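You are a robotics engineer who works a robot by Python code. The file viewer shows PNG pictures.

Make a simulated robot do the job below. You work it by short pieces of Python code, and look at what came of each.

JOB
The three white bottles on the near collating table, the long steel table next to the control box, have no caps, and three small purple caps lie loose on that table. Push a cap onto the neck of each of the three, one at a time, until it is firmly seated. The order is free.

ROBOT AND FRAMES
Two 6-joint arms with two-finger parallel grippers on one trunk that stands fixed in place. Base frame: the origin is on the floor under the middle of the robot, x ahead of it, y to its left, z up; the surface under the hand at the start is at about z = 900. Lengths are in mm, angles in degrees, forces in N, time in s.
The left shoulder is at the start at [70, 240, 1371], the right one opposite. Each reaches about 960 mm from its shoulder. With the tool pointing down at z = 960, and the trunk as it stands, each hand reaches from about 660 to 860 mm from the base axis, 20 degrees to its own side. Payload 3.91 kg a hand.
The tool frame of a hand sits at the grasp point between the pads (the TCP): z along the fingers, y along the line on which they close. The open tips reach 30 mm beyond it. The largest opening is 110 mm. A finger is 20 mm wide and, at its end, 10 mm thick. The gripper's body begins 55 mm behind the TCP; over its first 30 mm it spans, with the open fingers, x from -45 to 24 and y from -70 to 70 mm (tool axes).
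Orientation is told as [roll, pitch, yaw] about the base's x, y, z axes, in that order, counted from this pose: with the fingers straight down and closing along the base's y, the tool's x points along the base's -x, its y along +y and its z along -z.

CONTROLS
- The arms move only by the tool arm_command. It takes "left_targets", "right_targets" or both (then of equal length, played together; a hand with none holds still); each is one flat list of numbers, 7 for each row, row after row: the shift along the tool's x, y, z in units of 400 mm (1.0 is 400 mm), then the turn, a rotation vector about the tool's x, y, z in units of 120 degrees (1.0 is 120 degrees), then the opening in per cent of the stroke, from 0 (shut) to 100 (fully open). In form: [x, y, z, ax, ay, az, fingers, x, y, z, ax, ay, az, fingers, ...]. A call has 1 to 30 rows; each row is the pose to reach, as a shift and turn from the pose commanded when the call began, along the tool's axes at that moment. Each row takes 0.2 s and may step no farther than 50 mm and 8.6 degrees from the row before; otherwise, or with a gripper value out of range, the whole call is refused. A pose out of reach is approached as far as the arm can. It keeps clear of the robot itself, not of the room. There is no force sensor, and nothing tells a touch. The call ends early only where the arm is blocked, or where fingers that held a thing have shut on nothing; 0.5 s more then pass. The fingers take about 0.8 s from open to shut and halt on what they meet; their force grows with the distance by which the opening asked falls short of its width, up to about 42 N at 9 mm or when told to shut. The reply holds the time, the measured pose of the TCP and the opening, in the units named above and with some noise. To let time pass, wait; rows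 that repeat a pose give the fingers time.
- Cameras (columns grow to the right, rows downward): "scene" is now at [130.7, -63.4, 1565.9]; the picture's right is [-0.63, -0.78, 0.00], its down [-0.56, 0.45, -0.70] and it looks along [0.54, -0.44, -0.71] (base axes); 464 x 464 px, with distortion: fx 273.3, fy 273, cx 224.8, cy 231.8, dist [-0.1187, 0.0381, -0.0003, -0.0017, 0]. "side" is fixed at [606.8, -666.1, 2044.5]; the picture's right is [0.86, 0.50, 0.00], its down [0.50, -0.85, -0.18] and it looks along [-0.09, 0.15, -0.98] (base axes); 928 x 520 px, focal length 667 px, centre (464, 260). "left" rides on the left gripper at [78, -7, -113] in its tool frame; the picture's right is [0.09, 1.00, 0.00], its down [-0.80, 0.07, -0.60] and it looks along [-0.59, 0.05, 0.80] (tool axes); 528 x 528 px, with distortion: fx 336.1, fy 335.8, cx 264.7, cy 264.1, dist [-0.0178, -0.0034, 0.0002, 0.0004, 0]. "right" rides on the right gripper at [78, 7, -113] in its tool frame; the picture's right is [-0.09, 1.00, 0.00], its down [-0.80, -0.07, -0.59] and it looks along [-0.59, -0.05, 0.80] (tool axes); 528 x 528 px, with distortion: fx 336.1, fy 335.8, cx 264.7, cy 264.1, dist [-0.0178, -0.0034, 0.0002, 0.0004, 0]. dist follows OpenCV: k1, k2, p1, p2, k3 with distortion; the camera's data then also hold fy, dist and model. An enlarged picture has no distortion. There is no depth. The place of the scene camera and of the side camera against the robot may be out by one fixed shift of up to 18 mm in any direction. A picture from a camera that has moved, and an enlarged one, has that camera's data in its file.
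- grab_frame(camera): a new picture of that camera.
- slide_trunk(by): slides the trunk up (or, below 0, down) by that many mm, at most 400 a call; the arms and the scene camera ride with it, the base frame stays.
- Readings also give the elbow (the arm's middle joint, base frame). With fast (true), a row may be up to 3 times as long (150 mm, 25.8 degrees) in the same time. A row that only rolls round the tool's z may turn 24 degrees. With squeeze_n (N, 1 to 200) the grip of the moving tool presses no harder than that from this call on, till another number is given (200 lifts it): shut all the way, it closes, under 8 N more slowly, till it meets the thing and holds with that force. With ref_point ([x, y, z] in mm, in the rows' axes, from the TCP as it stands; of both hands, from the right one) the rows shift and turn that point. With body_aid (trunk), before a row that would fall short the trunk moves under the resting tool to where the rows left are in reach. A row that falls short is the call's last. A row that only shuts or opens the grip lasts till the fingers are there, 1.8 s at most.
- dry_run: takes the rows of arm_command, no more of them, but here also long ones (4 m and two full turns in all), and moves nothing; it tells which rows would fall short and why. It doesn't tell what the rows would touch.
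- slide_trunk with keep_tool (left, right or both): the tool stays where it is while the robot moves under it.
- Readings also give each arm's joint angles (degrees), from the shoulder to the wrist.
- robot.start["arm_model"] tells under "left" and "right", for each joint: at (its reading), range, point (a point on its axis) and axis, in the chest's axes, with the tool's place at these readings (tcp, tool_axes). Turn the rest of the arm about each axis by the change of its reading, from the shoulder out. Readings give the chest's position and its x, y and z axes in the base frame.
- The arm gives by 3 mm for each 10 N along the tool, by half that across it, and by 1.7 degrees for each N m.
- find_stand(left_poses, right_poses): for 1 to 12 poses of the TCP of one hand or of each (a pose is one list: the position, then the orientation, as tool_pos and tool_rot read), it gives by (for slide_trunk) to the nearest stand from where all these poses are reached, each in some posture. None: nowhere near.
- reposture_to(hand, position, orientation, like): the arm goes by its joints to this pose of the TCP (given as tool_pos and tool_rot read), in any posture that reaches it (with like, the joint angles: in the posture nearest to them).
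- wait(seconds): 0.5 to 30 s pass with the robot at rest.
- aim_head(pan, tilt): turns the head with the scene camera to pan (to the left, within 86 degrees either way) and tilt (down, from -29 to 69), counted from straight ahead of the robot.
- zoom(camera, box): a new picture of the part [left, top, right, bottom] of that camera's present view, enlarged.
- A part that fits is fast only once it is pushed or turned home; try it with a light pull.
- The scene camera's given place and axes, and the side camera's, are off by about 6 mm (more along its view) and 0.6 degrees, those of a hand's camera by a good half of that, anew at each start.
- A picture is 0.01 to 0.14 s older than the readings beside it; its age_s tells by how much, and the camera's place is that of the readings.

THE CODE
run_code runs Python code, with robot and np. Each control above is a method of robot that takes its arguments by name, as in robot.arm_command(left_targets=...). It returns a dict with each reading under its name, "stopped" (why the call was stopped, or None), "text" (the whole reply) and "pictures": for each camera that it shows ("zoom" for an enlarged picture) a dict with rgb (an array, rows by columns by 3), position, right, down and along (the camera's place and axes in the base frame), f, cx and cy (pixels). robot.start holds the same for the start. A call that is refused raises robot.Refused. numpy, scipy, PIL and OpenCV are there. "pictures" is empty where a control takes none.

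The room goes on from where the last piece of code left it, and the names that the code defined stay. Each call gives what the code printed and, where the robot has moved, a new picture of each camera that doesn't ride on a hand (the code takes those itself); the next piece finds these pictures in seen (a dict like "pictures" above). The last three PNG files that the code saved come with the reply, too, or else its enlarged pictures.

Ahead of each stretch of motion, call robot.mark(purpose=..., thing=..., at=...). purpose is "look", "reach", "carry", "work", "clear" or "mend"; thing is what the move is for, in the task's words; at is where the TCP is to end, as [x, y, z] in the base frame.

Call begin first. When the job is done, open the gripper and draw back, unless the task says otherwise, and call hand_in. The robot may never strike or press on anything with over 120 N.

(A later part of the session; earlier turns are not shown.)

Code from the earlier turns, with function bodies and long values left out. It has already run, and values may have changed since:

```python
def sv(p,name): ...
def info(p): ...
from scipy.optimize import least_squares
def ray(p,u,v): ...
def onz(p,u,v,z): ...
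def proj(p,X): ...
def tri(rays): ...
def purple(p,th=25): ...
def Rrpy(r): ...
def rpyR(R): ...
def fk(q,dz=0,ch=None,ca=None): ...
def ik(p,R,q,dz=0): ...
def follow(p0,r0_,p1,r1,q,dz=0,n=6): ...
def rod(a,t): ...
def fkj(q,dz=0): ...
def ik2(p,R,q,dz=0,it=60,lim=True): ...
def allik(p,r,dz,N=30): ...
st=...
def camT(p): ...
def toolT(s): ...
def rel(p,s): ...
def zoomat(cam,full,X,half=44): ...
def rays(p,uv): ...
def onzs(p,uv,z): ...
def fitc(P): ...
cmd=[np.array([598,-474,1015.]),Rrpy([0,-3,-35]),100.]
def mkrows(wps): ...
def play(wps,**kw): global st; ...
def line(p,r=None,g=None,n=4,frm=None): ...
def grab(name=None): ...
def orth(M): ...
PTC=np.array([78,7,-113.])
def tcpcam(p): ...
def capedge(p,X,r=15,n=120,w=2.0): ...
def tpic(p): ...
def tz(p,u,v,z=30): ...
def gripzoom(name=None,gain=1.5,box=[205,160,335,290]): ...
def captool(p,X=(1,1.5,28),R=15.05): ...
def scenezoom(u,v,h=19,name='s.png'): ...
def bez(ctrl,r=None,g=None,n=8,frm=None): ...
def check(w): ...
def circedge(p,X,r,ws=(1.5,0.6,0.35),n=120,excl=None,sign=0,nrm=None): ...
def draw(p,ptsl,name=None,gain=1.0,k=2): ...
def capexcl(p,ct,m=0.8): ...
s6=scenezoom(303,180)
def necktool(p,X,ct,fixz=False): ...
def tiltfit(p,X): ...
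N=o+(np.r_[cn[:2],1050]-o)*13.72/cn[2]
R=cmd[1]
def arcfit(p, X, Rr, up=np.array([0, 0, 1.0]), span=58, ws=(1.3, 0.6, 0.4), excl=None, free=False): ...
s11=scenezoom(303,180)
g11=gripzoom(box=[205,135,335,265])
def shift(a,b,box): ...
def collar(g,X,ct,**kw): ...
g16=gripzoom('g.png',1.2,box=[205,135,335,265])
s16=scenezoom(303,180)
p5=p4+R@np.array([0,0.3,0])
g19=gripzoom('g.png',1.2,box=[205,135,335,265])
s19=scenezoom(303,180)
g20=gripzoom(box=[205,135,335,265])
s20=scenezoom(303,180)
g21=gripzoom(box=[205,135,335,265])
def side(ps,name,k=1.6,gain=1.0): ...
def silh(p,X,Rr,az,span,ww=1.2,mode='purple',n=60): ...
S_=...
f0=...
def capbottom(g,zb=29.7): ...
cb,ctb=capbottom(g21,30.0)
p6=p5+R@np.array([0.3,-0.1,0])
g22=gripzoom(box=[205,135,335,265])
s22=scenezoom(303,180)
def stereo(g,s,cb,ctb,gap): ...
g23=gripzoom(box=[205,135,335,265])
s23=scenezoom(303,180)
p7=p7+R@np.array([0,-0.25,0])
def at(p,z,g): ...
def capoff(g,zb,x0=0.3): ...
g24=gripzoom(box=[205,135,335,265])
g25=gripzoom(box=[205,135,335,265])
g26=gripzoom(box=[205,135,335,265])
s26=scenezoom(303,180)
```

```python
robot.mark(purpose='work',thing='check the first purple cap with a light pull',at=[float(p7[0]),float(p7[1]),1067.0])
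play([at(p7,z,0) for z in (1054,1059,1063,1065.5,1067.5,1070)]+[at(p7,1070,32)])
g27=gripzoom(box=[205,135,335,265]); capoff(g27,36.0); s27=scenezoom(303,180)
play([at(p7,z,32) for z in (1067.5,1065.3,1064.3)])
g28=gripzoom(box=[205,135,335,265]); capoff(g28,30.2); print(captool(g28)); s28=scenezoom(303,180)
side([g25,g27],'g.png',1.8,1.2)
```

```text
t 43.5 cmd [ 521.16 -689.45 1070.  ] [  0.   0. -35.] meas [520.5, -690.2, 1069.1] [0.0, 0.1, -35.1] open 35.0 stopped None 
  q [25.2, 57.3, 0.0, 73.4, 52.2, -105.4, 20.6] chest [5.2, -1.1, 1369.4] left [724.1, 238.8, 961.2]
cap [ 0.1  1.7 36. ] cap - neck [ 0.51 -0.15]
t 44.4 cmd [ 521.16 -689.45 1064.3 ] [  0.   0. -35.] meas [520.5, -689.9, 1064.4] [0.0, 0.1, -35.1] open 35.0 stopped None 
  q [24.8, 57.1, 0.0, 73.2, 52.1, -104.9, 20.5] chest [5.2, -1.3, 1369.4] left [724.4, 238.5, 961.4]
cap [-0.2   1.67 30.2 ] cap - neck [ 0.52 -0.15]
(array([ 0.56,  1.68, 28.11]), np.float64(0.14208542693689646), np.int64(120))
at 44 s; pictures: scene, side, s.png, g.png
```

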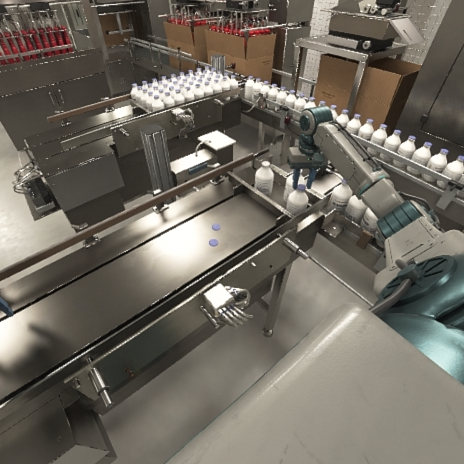

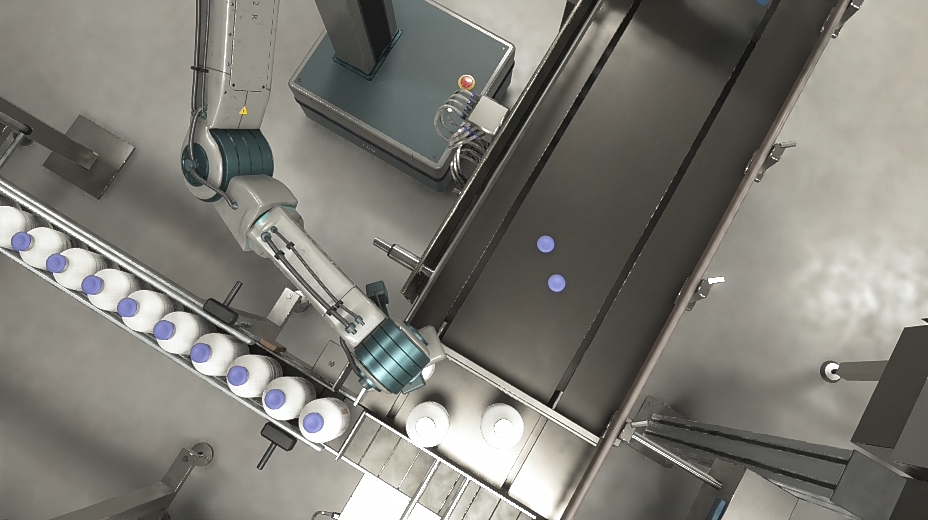

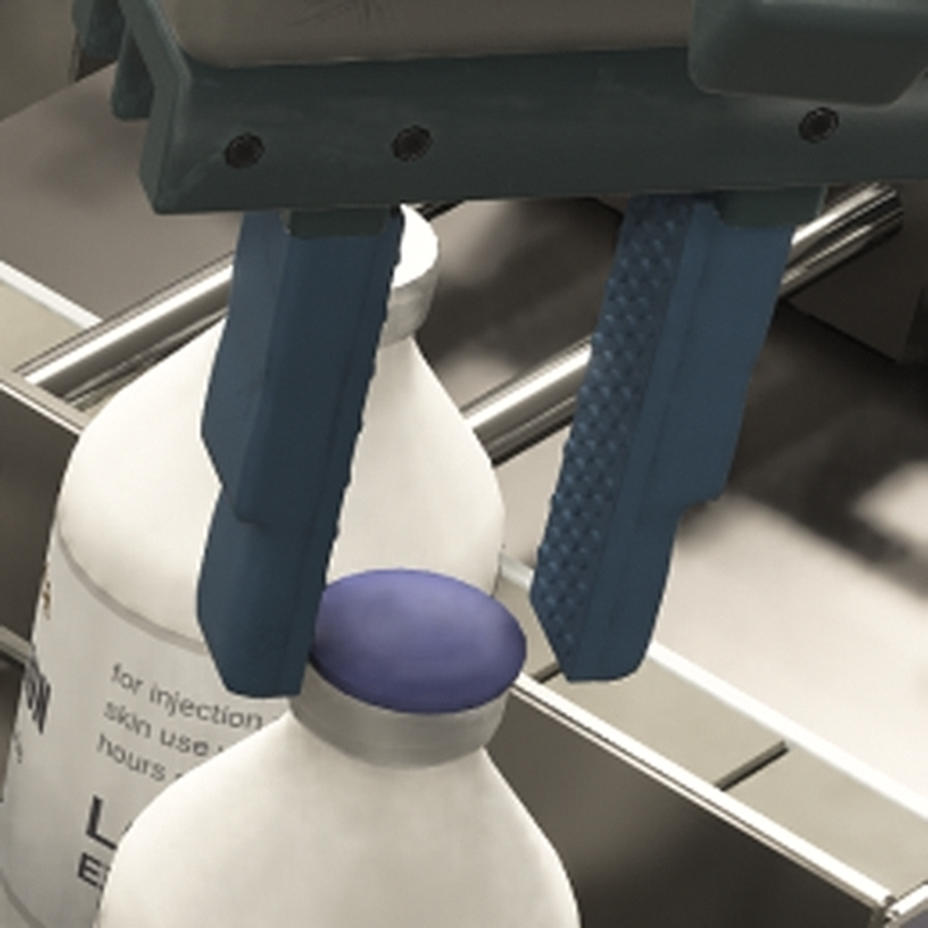

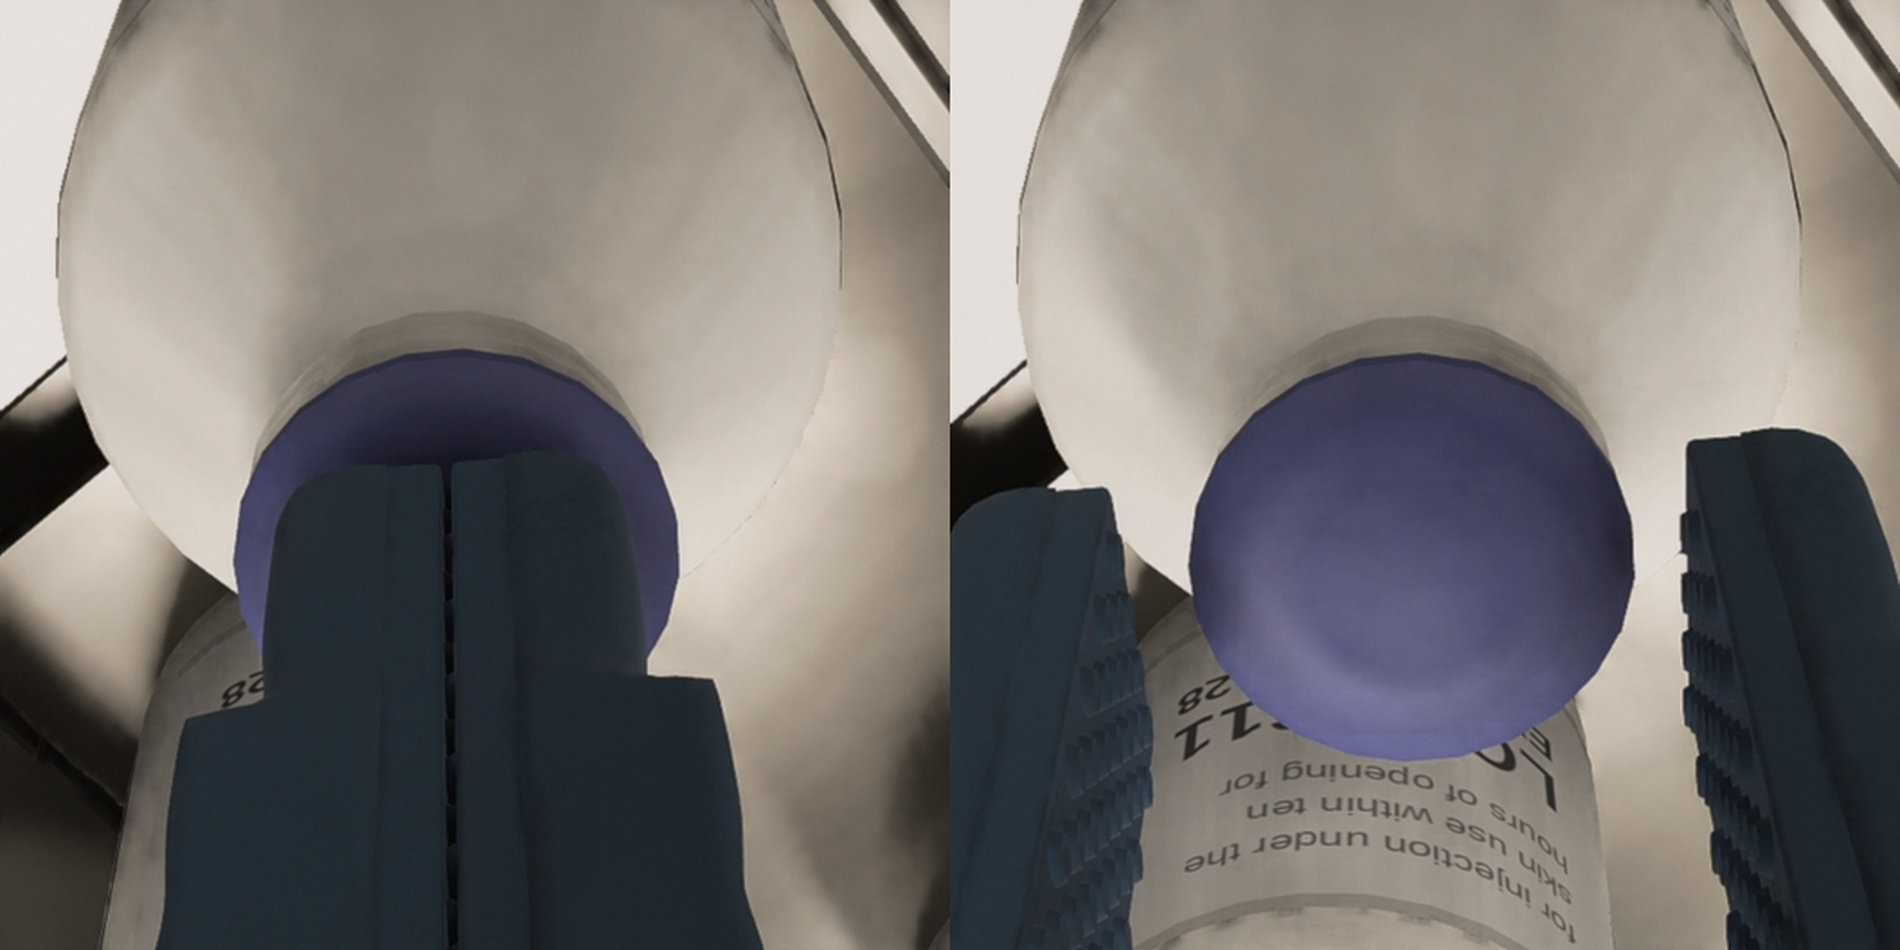

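```python
play([at(p7,1064.3,0)],squeeze_n=2)
g29=gripzoom(box=[205,135,335,265]); capoff(g29,30.2); s29=scenezoom(303,180); print(st['chest axes'][2])
if 27<st['right_opening']<31:
    play([at(p7,z,0) for z in (1065.3,1066.3,1067.3)])
g30=gripzoom(box=[205,135,335,265]); capoff(g30,30.2); s30=scenezoom(303,180); print(st['chest axes'][2])
print('bottle',shift(s29,s30,(50,365,135,445)),'other',shift(s29,s30,(15,190,100,360)),'hand',shift(s29,s30,(100,50,220,95)))
side([g29,g30],'g.png',1.8,1.2); side([s29,s30],'s.png',2)
```

```text
t 45.6 cmd [ 521.16 -689.45 1064.3 ] [  0.   0. -35.] meas [521.8, -689.4, 1064.5] [0.0, 0.2, -35.1] open 28.7 stopped None 
  q [25.1, 56.9, 0.0, 72.8, 51.8, -105.0, 20.3] chest [5.0, -1.0, 1369.5] left [724.2, 238.7, 961.3]
cap [ 0.58  1.49 30.2 ] cap - neck [0.66 0.21]
[0.0031, -0.0014, 1.0]
t 46.5 cmd [ 521.16 -689.45 1067.3 ] [  0.   0. -35.] meas [521.9, -689.6, 1068.0] [0.0, 0.2, -35.1] open 28.9 stopped None 
  q [25.2, 57.0, 0.0, 73.0, 51.9, -105.3, 20.4] chest [5.0, -1.2, 1369.4] left [724.3, 238.5, 961.5]
cap [ 0.58  1.49 30.2 ] cap - neck [0.3  0.04]
[0.0031, -0.0016, 1.0]
bottle [-0.21 -0.19  0.99] other [-0.25 -0.28  0.99] hand [ 0.72 -6.72  0.95]
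at 46 s; pictures: scene, side, g.png, s.png
```

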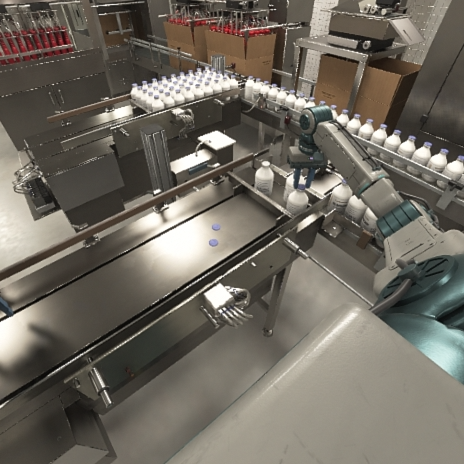

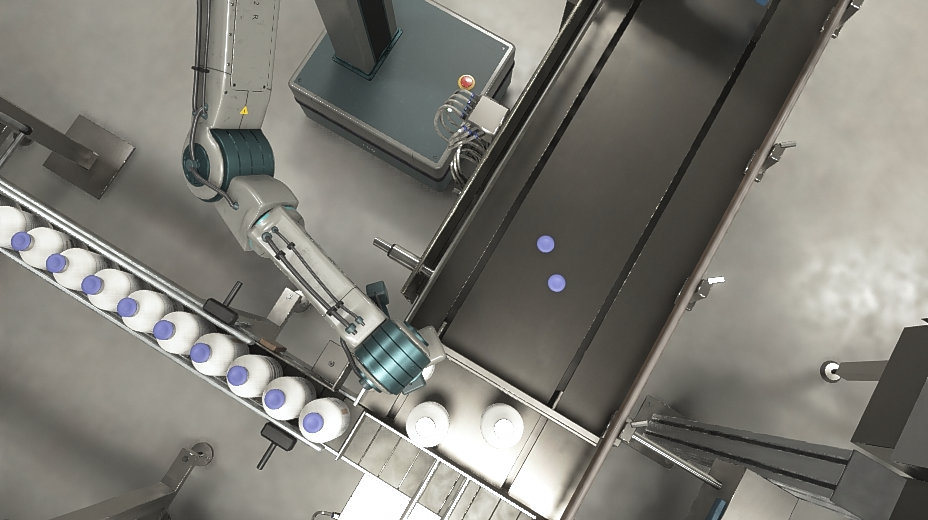

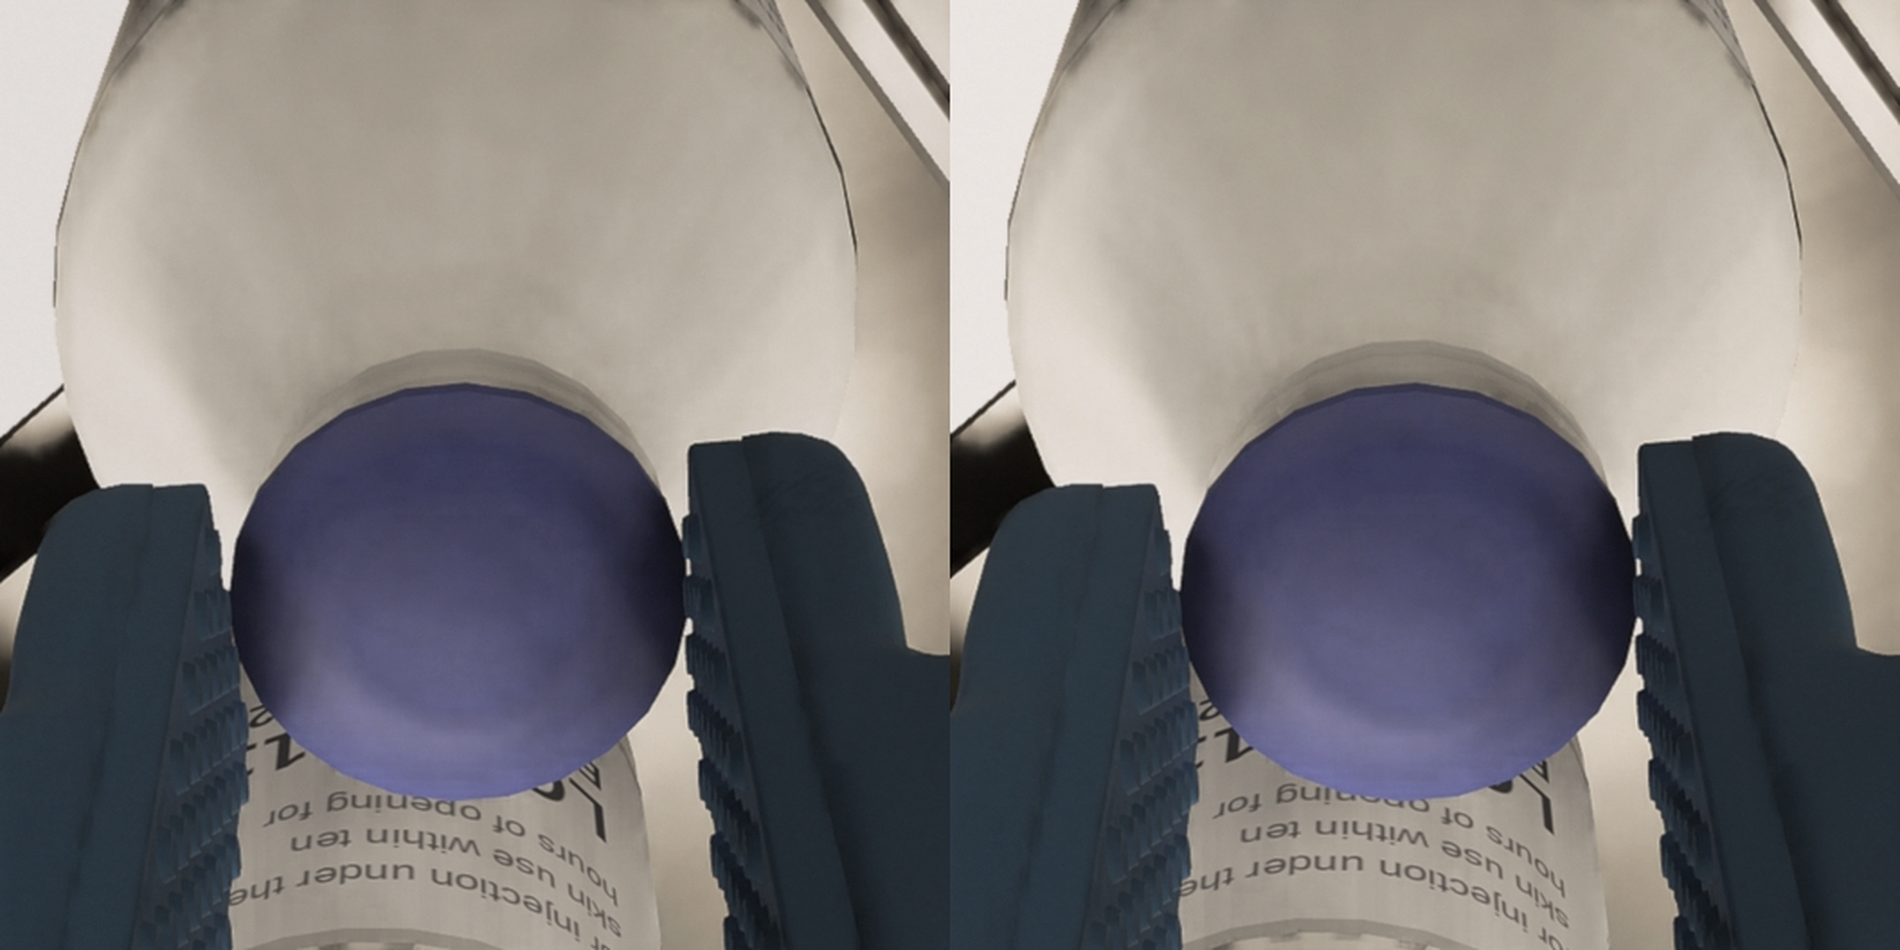

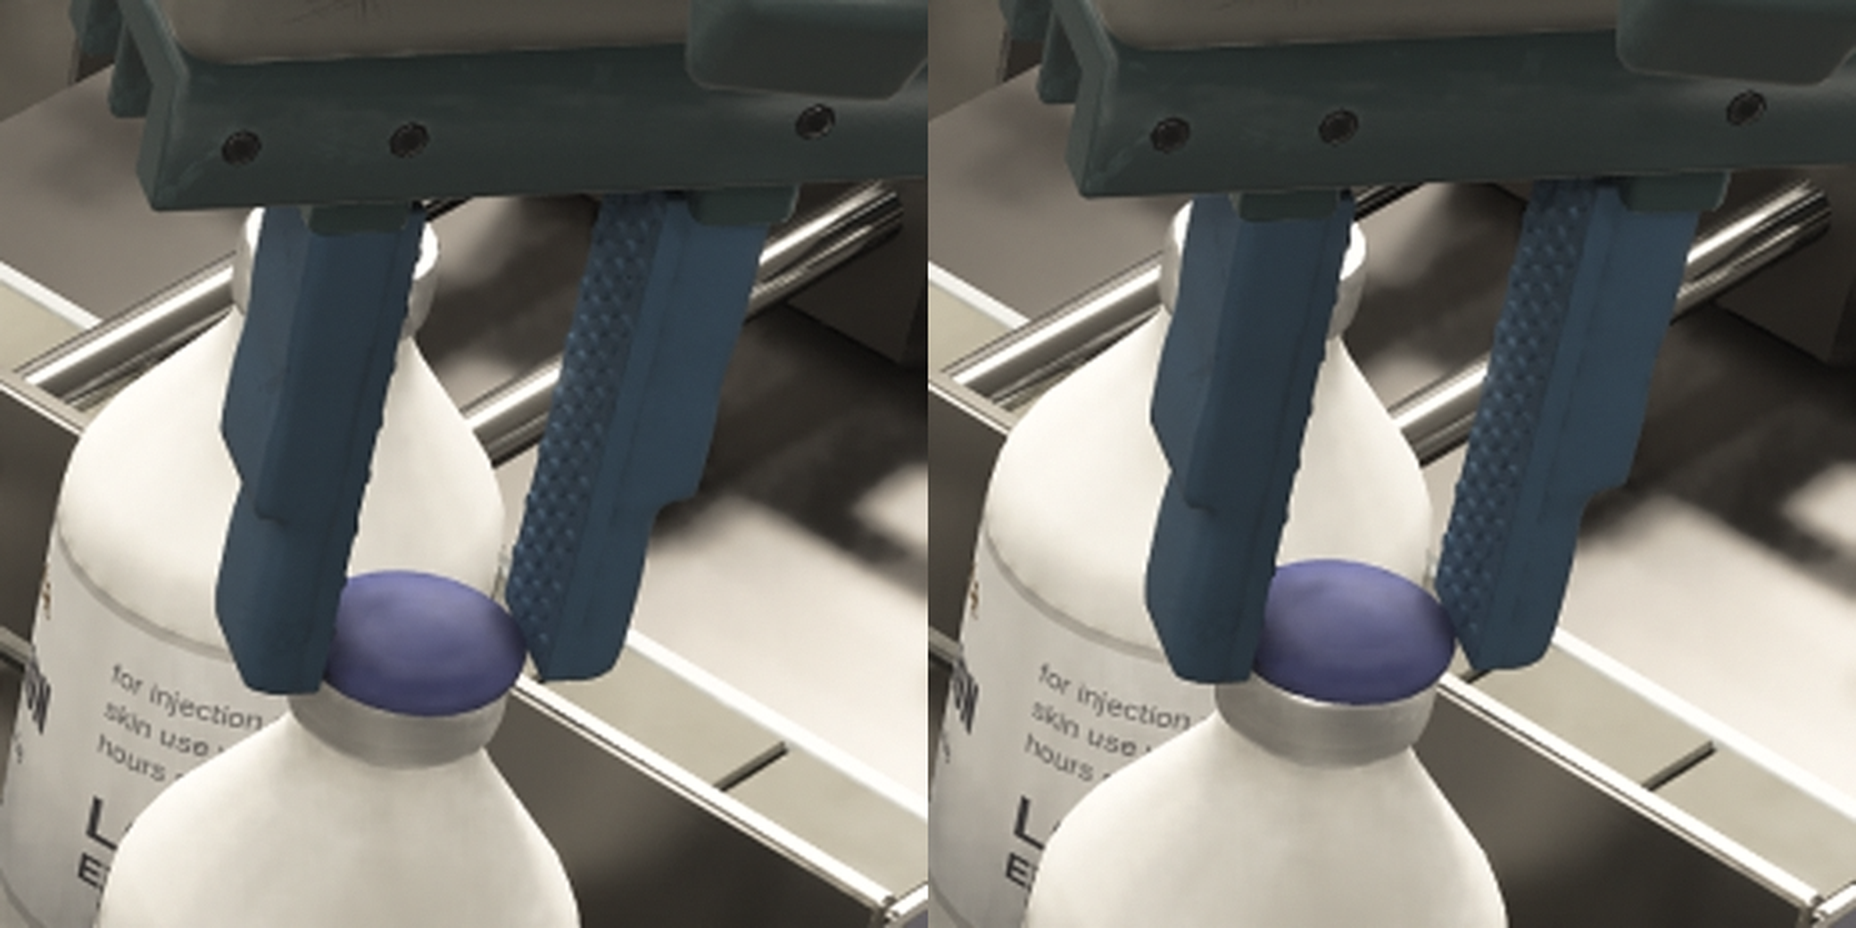

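```python
S_+=[('down',g22,s22,[521.59,-690.06,1065.3]),('down',g23,s23,[521.3,-689.25,1064.8]),('open1070',g27,s27,[521.16,-689.45,1070]),('open',g28,s28,[521.16,-689.45,1064.3]),('grip4',g29,s29,[521.16,-689.45,1064.3]),('pull4',g30,s30,[521.16,-689.45,1067.3]),('open16',g16,s16,[519.67,-688.96,1064.7]),('open19',g19,s19,[521.89,-690.15,1063.7])]
def handerr(nme,g,s,c,init=False):
    global f0
    b=shift(s6,s,(50,365,135,445))[:2]; b2=shift(s6,s,(15,190,90,360))[:2]
    f=shift(s11,s,(190,50,225,85))[:2]-b
    z0=max(39.8,c[2]-1073+47.5); x0=-2.2+(R.T@(np.array([519.9,-689,0])-np.r_[c[:2],0]))[0]
    Xk=collar(g,[x0,1.5,z0],captool(g,(x0,1.5,28))[0])[0]; uv=proj(tpic(g),Xk+[13,0,0])[0]
    X0=np.array([-1.84,1.54,47.2]); ft=np.array([24,35,-62])
    if init: f0=proj(s6,N-[0,0,10]+R@(ft-X0))[0]-f
    sol=least_squares(lambda X:np.r_[(proj(tpic(g),X+[13,0,0])[0]-uv),proj(s6,N-[0,0,10]+R@(ft-X))[0]-f0-f],X0)
    print(f'{nme:9s} collar',sol.x,'actual-cmd',-(sol.x-X0)-R.T@(np.array(c)-[518.54,-688.66,1073]),'scene shift',b,b2)
for i,a in enumerate(S_):
    try: handerr(*a,init=(i==0))
    except Exception as e: print(a[0],'fail',e)
print('cap s28->s29',shift(s28,s29,(185,335,250,365)),'bottle',shift(s28,s29,(50,365,135,445)))
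print('cap s27->s28',shift(s27,s28,(185,335,250,365)),'bottle',shift(s27,s28,(50,365,135,445)))
print('cap s26->s28',shift(s26,s28,(185,350,240,368)),'bottle',shift(s26,s28,(50,365,135,445)),shift(s26,s28,(235,375,295,445)))
```

```text
down1073  collar [-1.84  1.55 47.2 ] actual-cmd [-0.   -0.01  0.  ] scene shift [0.36 0.14] [0.26 0.06]
press1    collar [-2.61  2.14 38.15] actual-cmd [ 0.77 -0.6  -6.45] scene shift [-0.86  1.48] [-0.8   2.14]
pull1     collar [-3.49  1.96 44.1 ] actual-cmd [ 1.65 -0.42 -0.9 ] scene shift [0.08 0.18] [0.01 0.31]
down1073  collar [-7.67  2.51 50.88] actual-cmd [ 5.83 -0.97 -3.68] scene shift [0.54 0.18] [0.43 0.08]
down      collar [-3.25  1.19 41.97] actual-cmd [ 1.41 -0.46 -0.27] scene shift [0.18 0.11] [0.08 0.09]
down      collar [-2.04  1.07 40.13] actual-cmd [ 1.5  -0.13  0.07] scene shift [0.48 0.11] [0.38 0.06]
press2    collar [ 5.33 -1.14 24.67] actual-cmd [-5.78  2.37 -0.97] scene shift [0.07 4.2 ] [0.13 5.87]
pull2     collar [-2.47  0.49 43.72] actual-cmd [ 2.02  0.74 -0.52] scene shift [0.39 0.24] [0.27 0.3 ]
grip      collar [ 1.51  1.38 38.66] actual-cmd [ 0.25 -0.54 -0.76] scene shift [0.53 0.22] [0.4  0.12]
pull3     collar [ 1.36  1.27 40.54] actual-cmd [ 0.4  -0.43 -0.04] scene shift [0.47 0.23] [0.34 0.11]
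down      collar [ 1.88  2.27 39.19] actual-cmd [-0.41 -1.33  0.31] scene shift [0.57 0.17] [0.42 0.06]
down      collar [ 0.78  1.14 39.04] actual-cmd [-0.02 -0.7  -0.04] scene shift [0.52 0.21] [0.39 0.09]
open1070  collar [ 5.96 -0.78 34.04] actual-cmd [-5.21  1.46 10.16] scene shift [0.82 0.34] [0.62 0.13]
open      collar [-0.2   1.86 38.96] actual-cmd [ 0.96 -1.18 -0.46] scene shift [0.51 0.32] [0.29 0.08]
grip4     collar [ 0.14  1.57 39.21] actual-cmd [ 0.62 -0.89 -0.71] scene shift [0.57 0.56] [0.36 0.47]
pull4     collar [-0.04  1.41 41.07] actual-cmd [ 0.8  -0.73  0.43] scene shift [0.38 0.34] [0.1  0.19]
open16    collar [-2.69  1.52 40.59] actual-cmd [ 1.95 -0.38 -1.69] scene shift [0.4  0.17] [0.28 0.09]
open19    collar [ 1.6   1.43 39.31] actual-cmd [ 0.16 -0.59 -1.41] scene shift [0.27 0.15] [0.06 0.07]
cap s28->s29 [-0.17  0.99  0.98] bottle [0.09 0.26 1.  ]
cap s27->s28 [-0.35  0.01  1.  ] bottle [-0.29 -0.06  0.99]
cap s26->s28 [ 5.48 -4.23  0.95] bottle [ 1.77 -3.5   0.98] [ 3.04 -3.54  0.99]
at 46 s; pictures: none, as the robot has not moved
```

```python
NK2=np.array([590.4,-758.0]); NK3=np.array([690.4,-702.1]); NK1=np.array([521.3,-689.4])
robot.mark(purpose='mend',thing='first purple cap, loose on the nearest bottle, to the neck of the second white bottle',at=[590.4,-758.0,1064.5])
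play([at(p7,1068,0)],squeeze_n=25)
g31=gripzoom(box=[205,135,335,265]); print(captool(g30),captool(g31))
if abs(captool(g31)[0][2]-captool(g30)[0][2])<1.2 and st['right_opening']>27:
    w=bez([[522,-690,1096],[550,-718,1097],[590.4,-758,1095]],n=5)
    print(robot.dry_run(right_targets=mkrows(w))['text'])
    play(w)
g32=gripzoom(box=[205,135,335,265]); cb,ctb=capbottom(g32,30.5); print(cb,ctb)
X,sd,n,pts=necktool(g32,[0.3,1.5,61],ctb); print('neck',X,sd,n); draw(g32,[pts],'g.png',1.2)
s32=scenezoom(301,166)
```

```text
t 47.2 cmd [ 521.16 -689.45 1068.  ] [  0.   0. -35.] meas [521.0, -689.6, 1067.9] [0.0, 0.3, -35.1] open 28.1 stopped None 
  q [25.3, 57.1, 0.0, 73.1, 52.0, -105.5, 20.4] chest [5.1, -1.2, 1369.4] left [724.3, 238.6, 961.3]
(array([ 1.62,  1.55, 27.61]), np.float64(0.1351007272078767), np.int64(101)) (array([ 1.71,  1.54, 27.46]), np.float64(0.11723737885160145), np.int64(94))
every row is in reach
t 48.8 cmd [ 590.4 -758.  1095. ] [  0.   0. -35.] meas [591.2, -759.2, 1094.4] [0.0, 0.0, -34.9] open 28.1 stopped None 
  q [53.5, 48.1, 0.0, 41.2, 27.2, -103.1, -0.1] chest [5.7, -1.2, 1369.4] left [724.2, 238.7, 961.3]
[ 0.34  1.46 30.5 ] [ 1.43  1.55 27.67]
neck [-0.65  1.14 61.5 ] 0.044062269677168225 65
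at 49 s; pictures: scene, side, g.png, s.png
```

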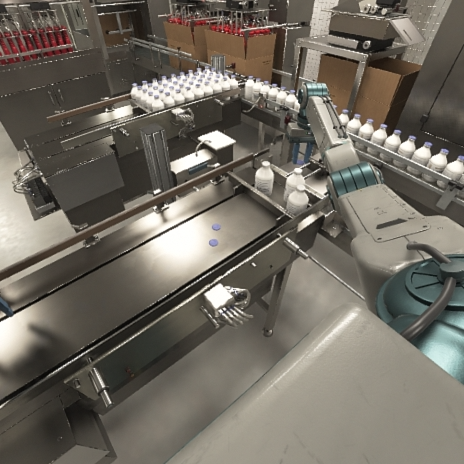

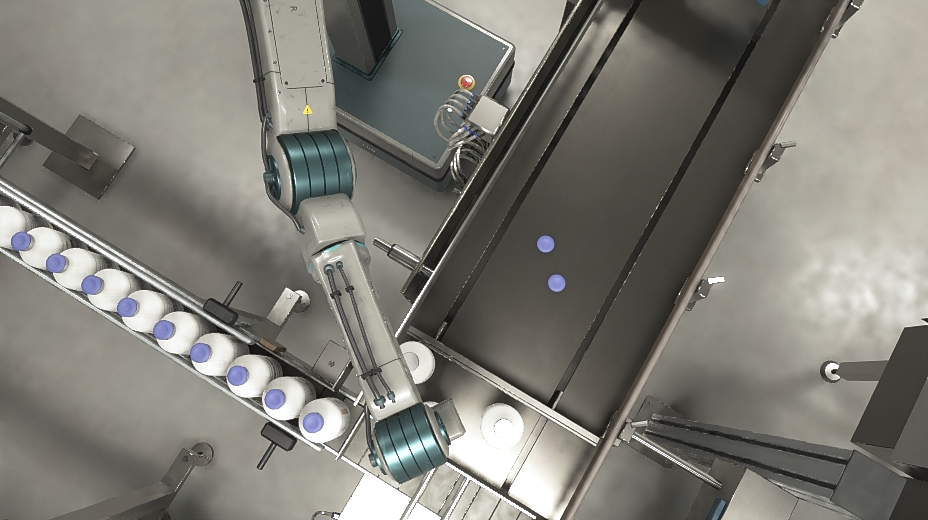

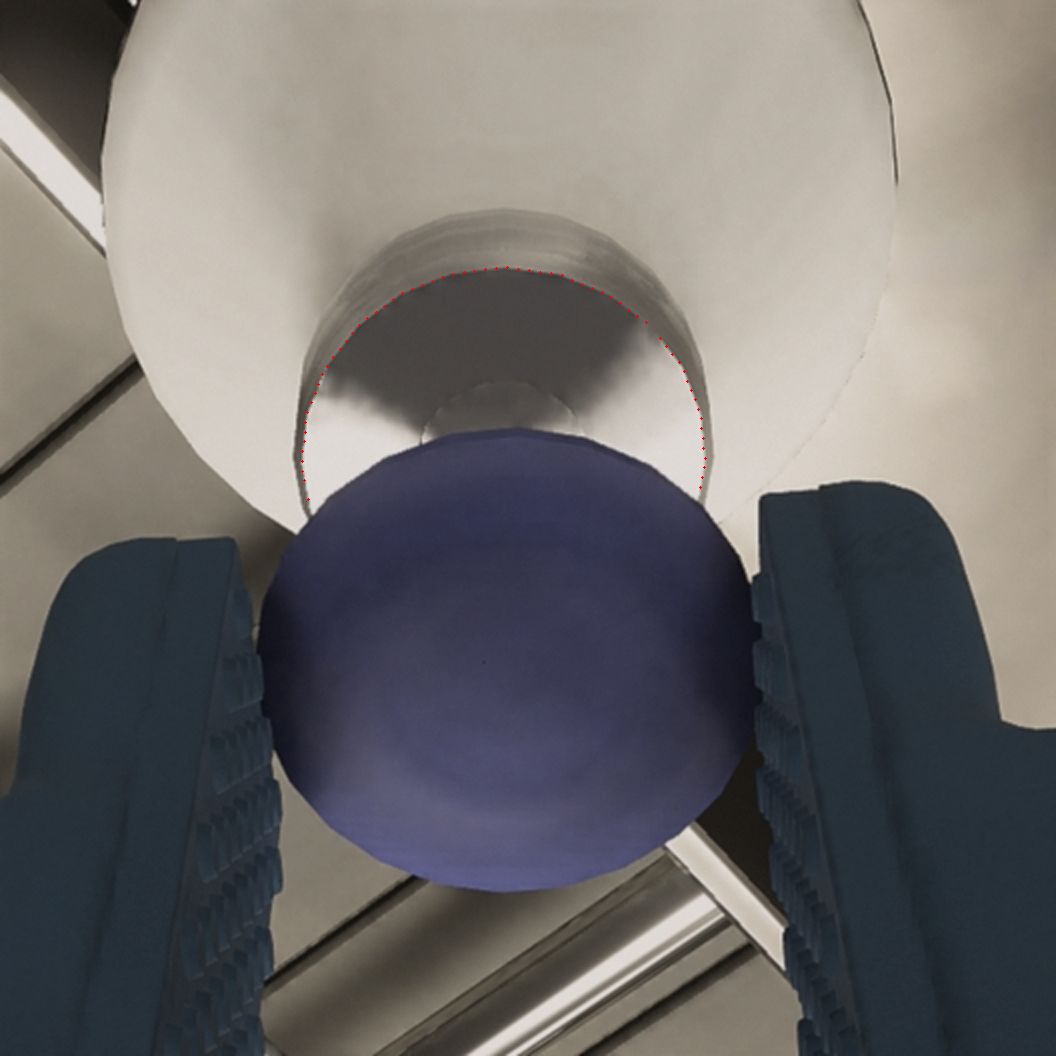

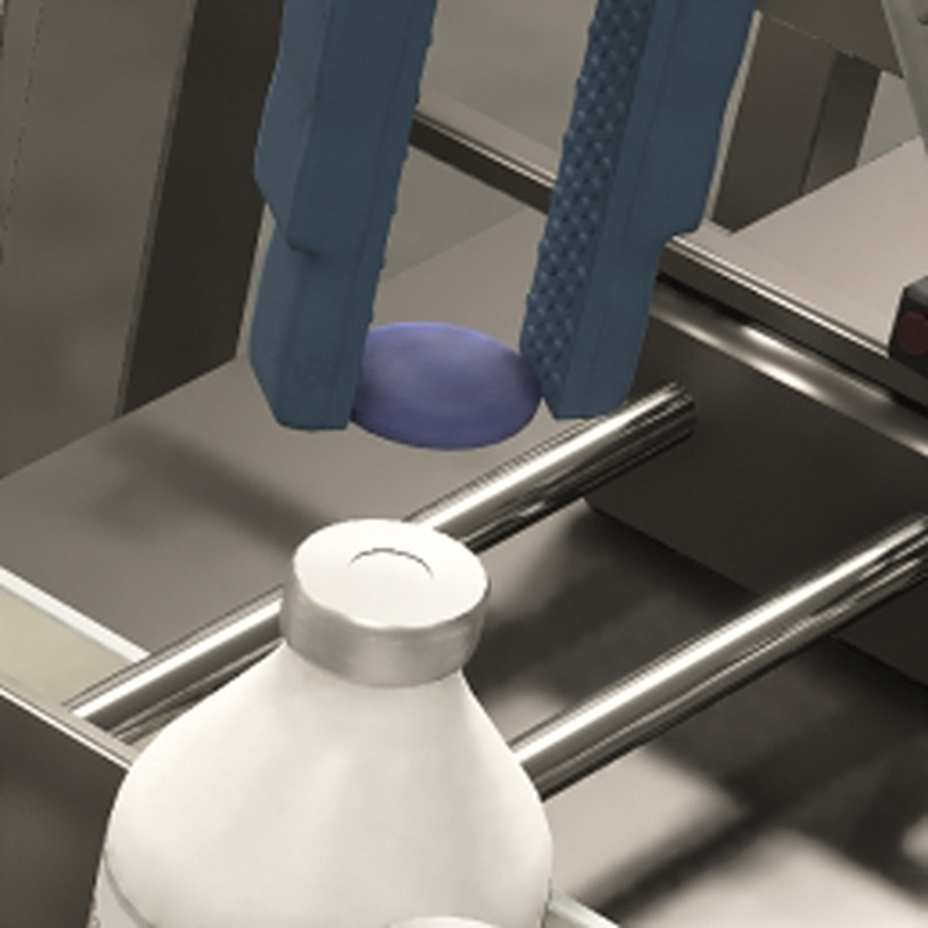

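```python
p8=cmd[0]+R@np.array([-1.0,-0.3,0])
play([at(p8,z,0) for z in (1087,1077,1070.5,1067.5,1066)])
def offs(g,gap):
    Xk=collar(g,cb+[0,0,10+gap],ctb); print('cap - neck',(cb-Xk[0])[:2],'fit',Xk[1:3]); return (cb-Xk[0])[:2]
g33=gripzoom('g.png',1.2,box=[205,135,335,265]); d=offs(g33,2.0); s33=scenezoom(301,166)
```

```text
t 50.7 cmd [ 591.05 -758.82 1066.  ] [  0.   0. -35.] meas [589.3, -758.2, 1064.9] [0.0, 0.0, -34.9] open 28.1 stopped None 
  q [51.6, 47.4, 0.0, 39.4, 27.8, -99.7, -0.2] chest [5.7, -1.3, 1369.4] left [724.4, 238.6, 961.1]
cap - neck [1.64 0.69] fit (0.035, 56)
at 51 s; pictures: scene, side, g.png, s.png
```

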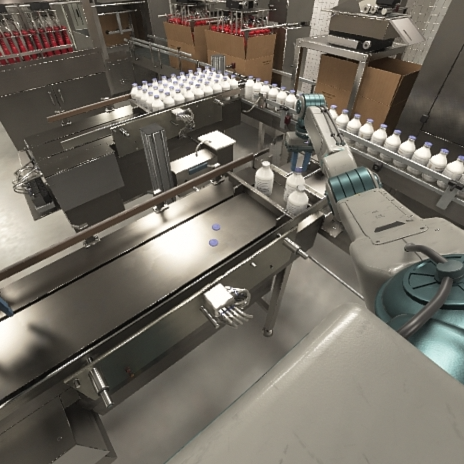

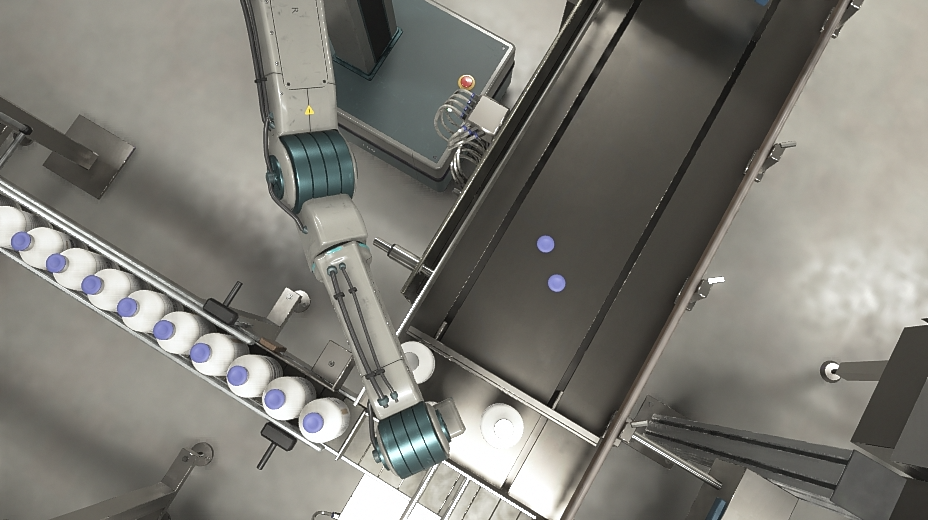

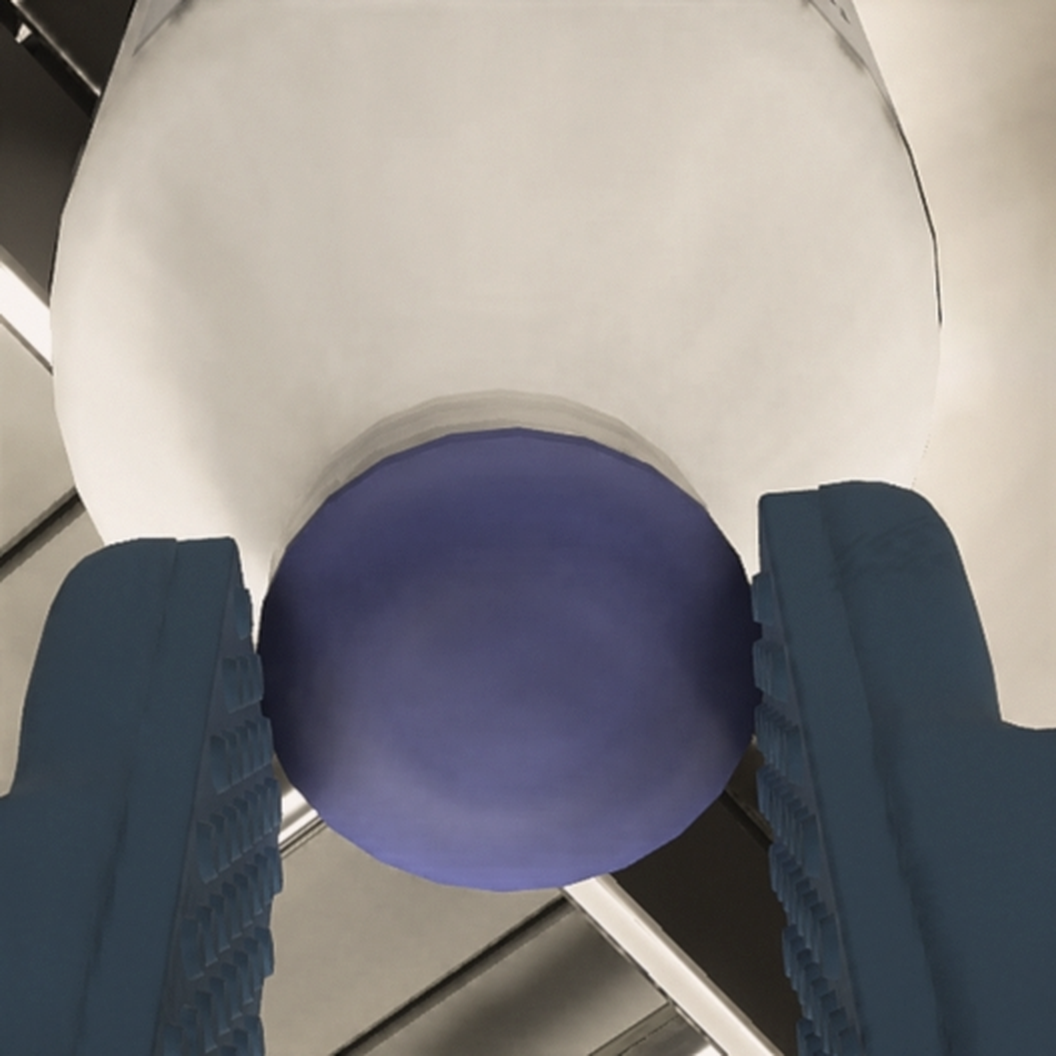

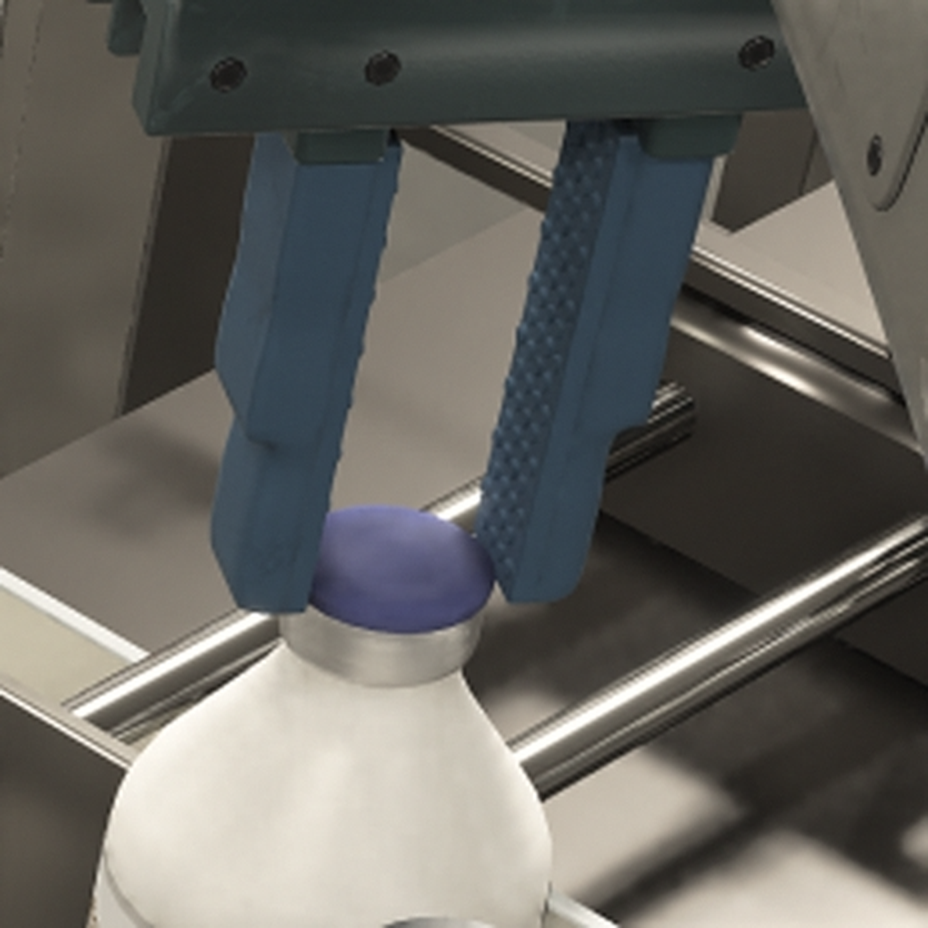

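```python
class Ref: pass
def mkref(s,uvn,uvc,bbox,fbox,gap):
    r=Ref(); r.s=s; r.bbox=bbox; r.fbox=fbox
    pn,cn,sd,n=circedge(s,onz(s,*uvn,N[2]),13.75,ws=(2,1,.8),sign=1); r.N=np.r_[cn[:2],N[2]]; print('neck',cn,sd,n)
    r.az=np.degrees(np.arctan2(*(s['position']-r.N)[[1,0]]))
    r.C,e,fr,pb=silh(s,onz(s,*uvc,N[2]+gap),15.1,r.az+15,45,ww=2.5); print('cap',r.C-r.N,e,fr[2])
    draw(s,[pn,pb],'ref.png'); return r
def stereo(ref,g,s,gap,Rt=None):
    Rt=cmd[1] if Rt is None else Rt; dn=Rt.T@[0,0,-1.]
    Xk=collar(g,cb+dn*(10+gap),ctb,up=dn)[0]; uv=proj(tpic(g),Xk+[13,0,0])[0]
    b=shift(ref.s,s,ref.bbox); f=shift(ref.s,s,ref.fbox); uc=proj(ref.s,ref.C)[0]+f[:2]-b[:2]
    sol=least_squares(lambda D:np.r_[(proj(tpic(g),cb-Rt.T@D+dn*10+[13,0,0])[0]-uv),proj(ref.s,ref.N+D)[0]-uc],[0,0,gap])
    print('cap-neck base',sol.x,'tool',Rt.T@sol.x,'res',sol.fun,'match',round(b[2],2),round(f[2],2)); return sol.x
ref2=mkref(s32,(195,287),(222,194),(45,330,290,450),(122,160,175,220),31)
D=stereo(ref2,g33,s33,1.5)
p8=p8-np.r_[D[:2],0]*0.9
play([at(p8,1066,0),at(p8,1066-max(0,D[2]-0.4),0)])
g34=gripzoom('g.png',1.2,box=[205,135,335,265]); s34=scenezoom(301,166); D=stereo(ref2,g34,s34,0.5); print(st['chest axes'][2])
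```

```text
neck [ 590.14 -753.49   13.76] 0.09530057854434025 83
cap [-1.32  2.42 31.  ] 0.07750390667620621 14.15409959072733
cap-neck base [-0.47  1.03  0.37] tool [ 0.98  0.57 -0.37] res [ 0.3   0.13 -0.72 -0.31] match 0.99 0.69
t 51.3 cmd [ 591.47 -759.75 1066.  ] [  0.   0. -35.] meas [591.4, -759.5, 1067.2] [0.0, -0.1, -34.9] open 28.1 stopped None 
  q [52.1, 47.4, 0.0, 38.9, 27.4, -99.6, -0.5] chest [5.6, -1.3, 1369.5] left [724.3, 238.6, 961.2]
cap-neck base [0.25 0.14 1.47] tool [-0.12  0.26 -1.47] res [ 0.37  0.16 -0.89 -0.37] match 0.99 0.7
[0.0036, -0.0017, 1.0]
at 51 s; pictures: scene, side, ref.png, g.png, s.png
```

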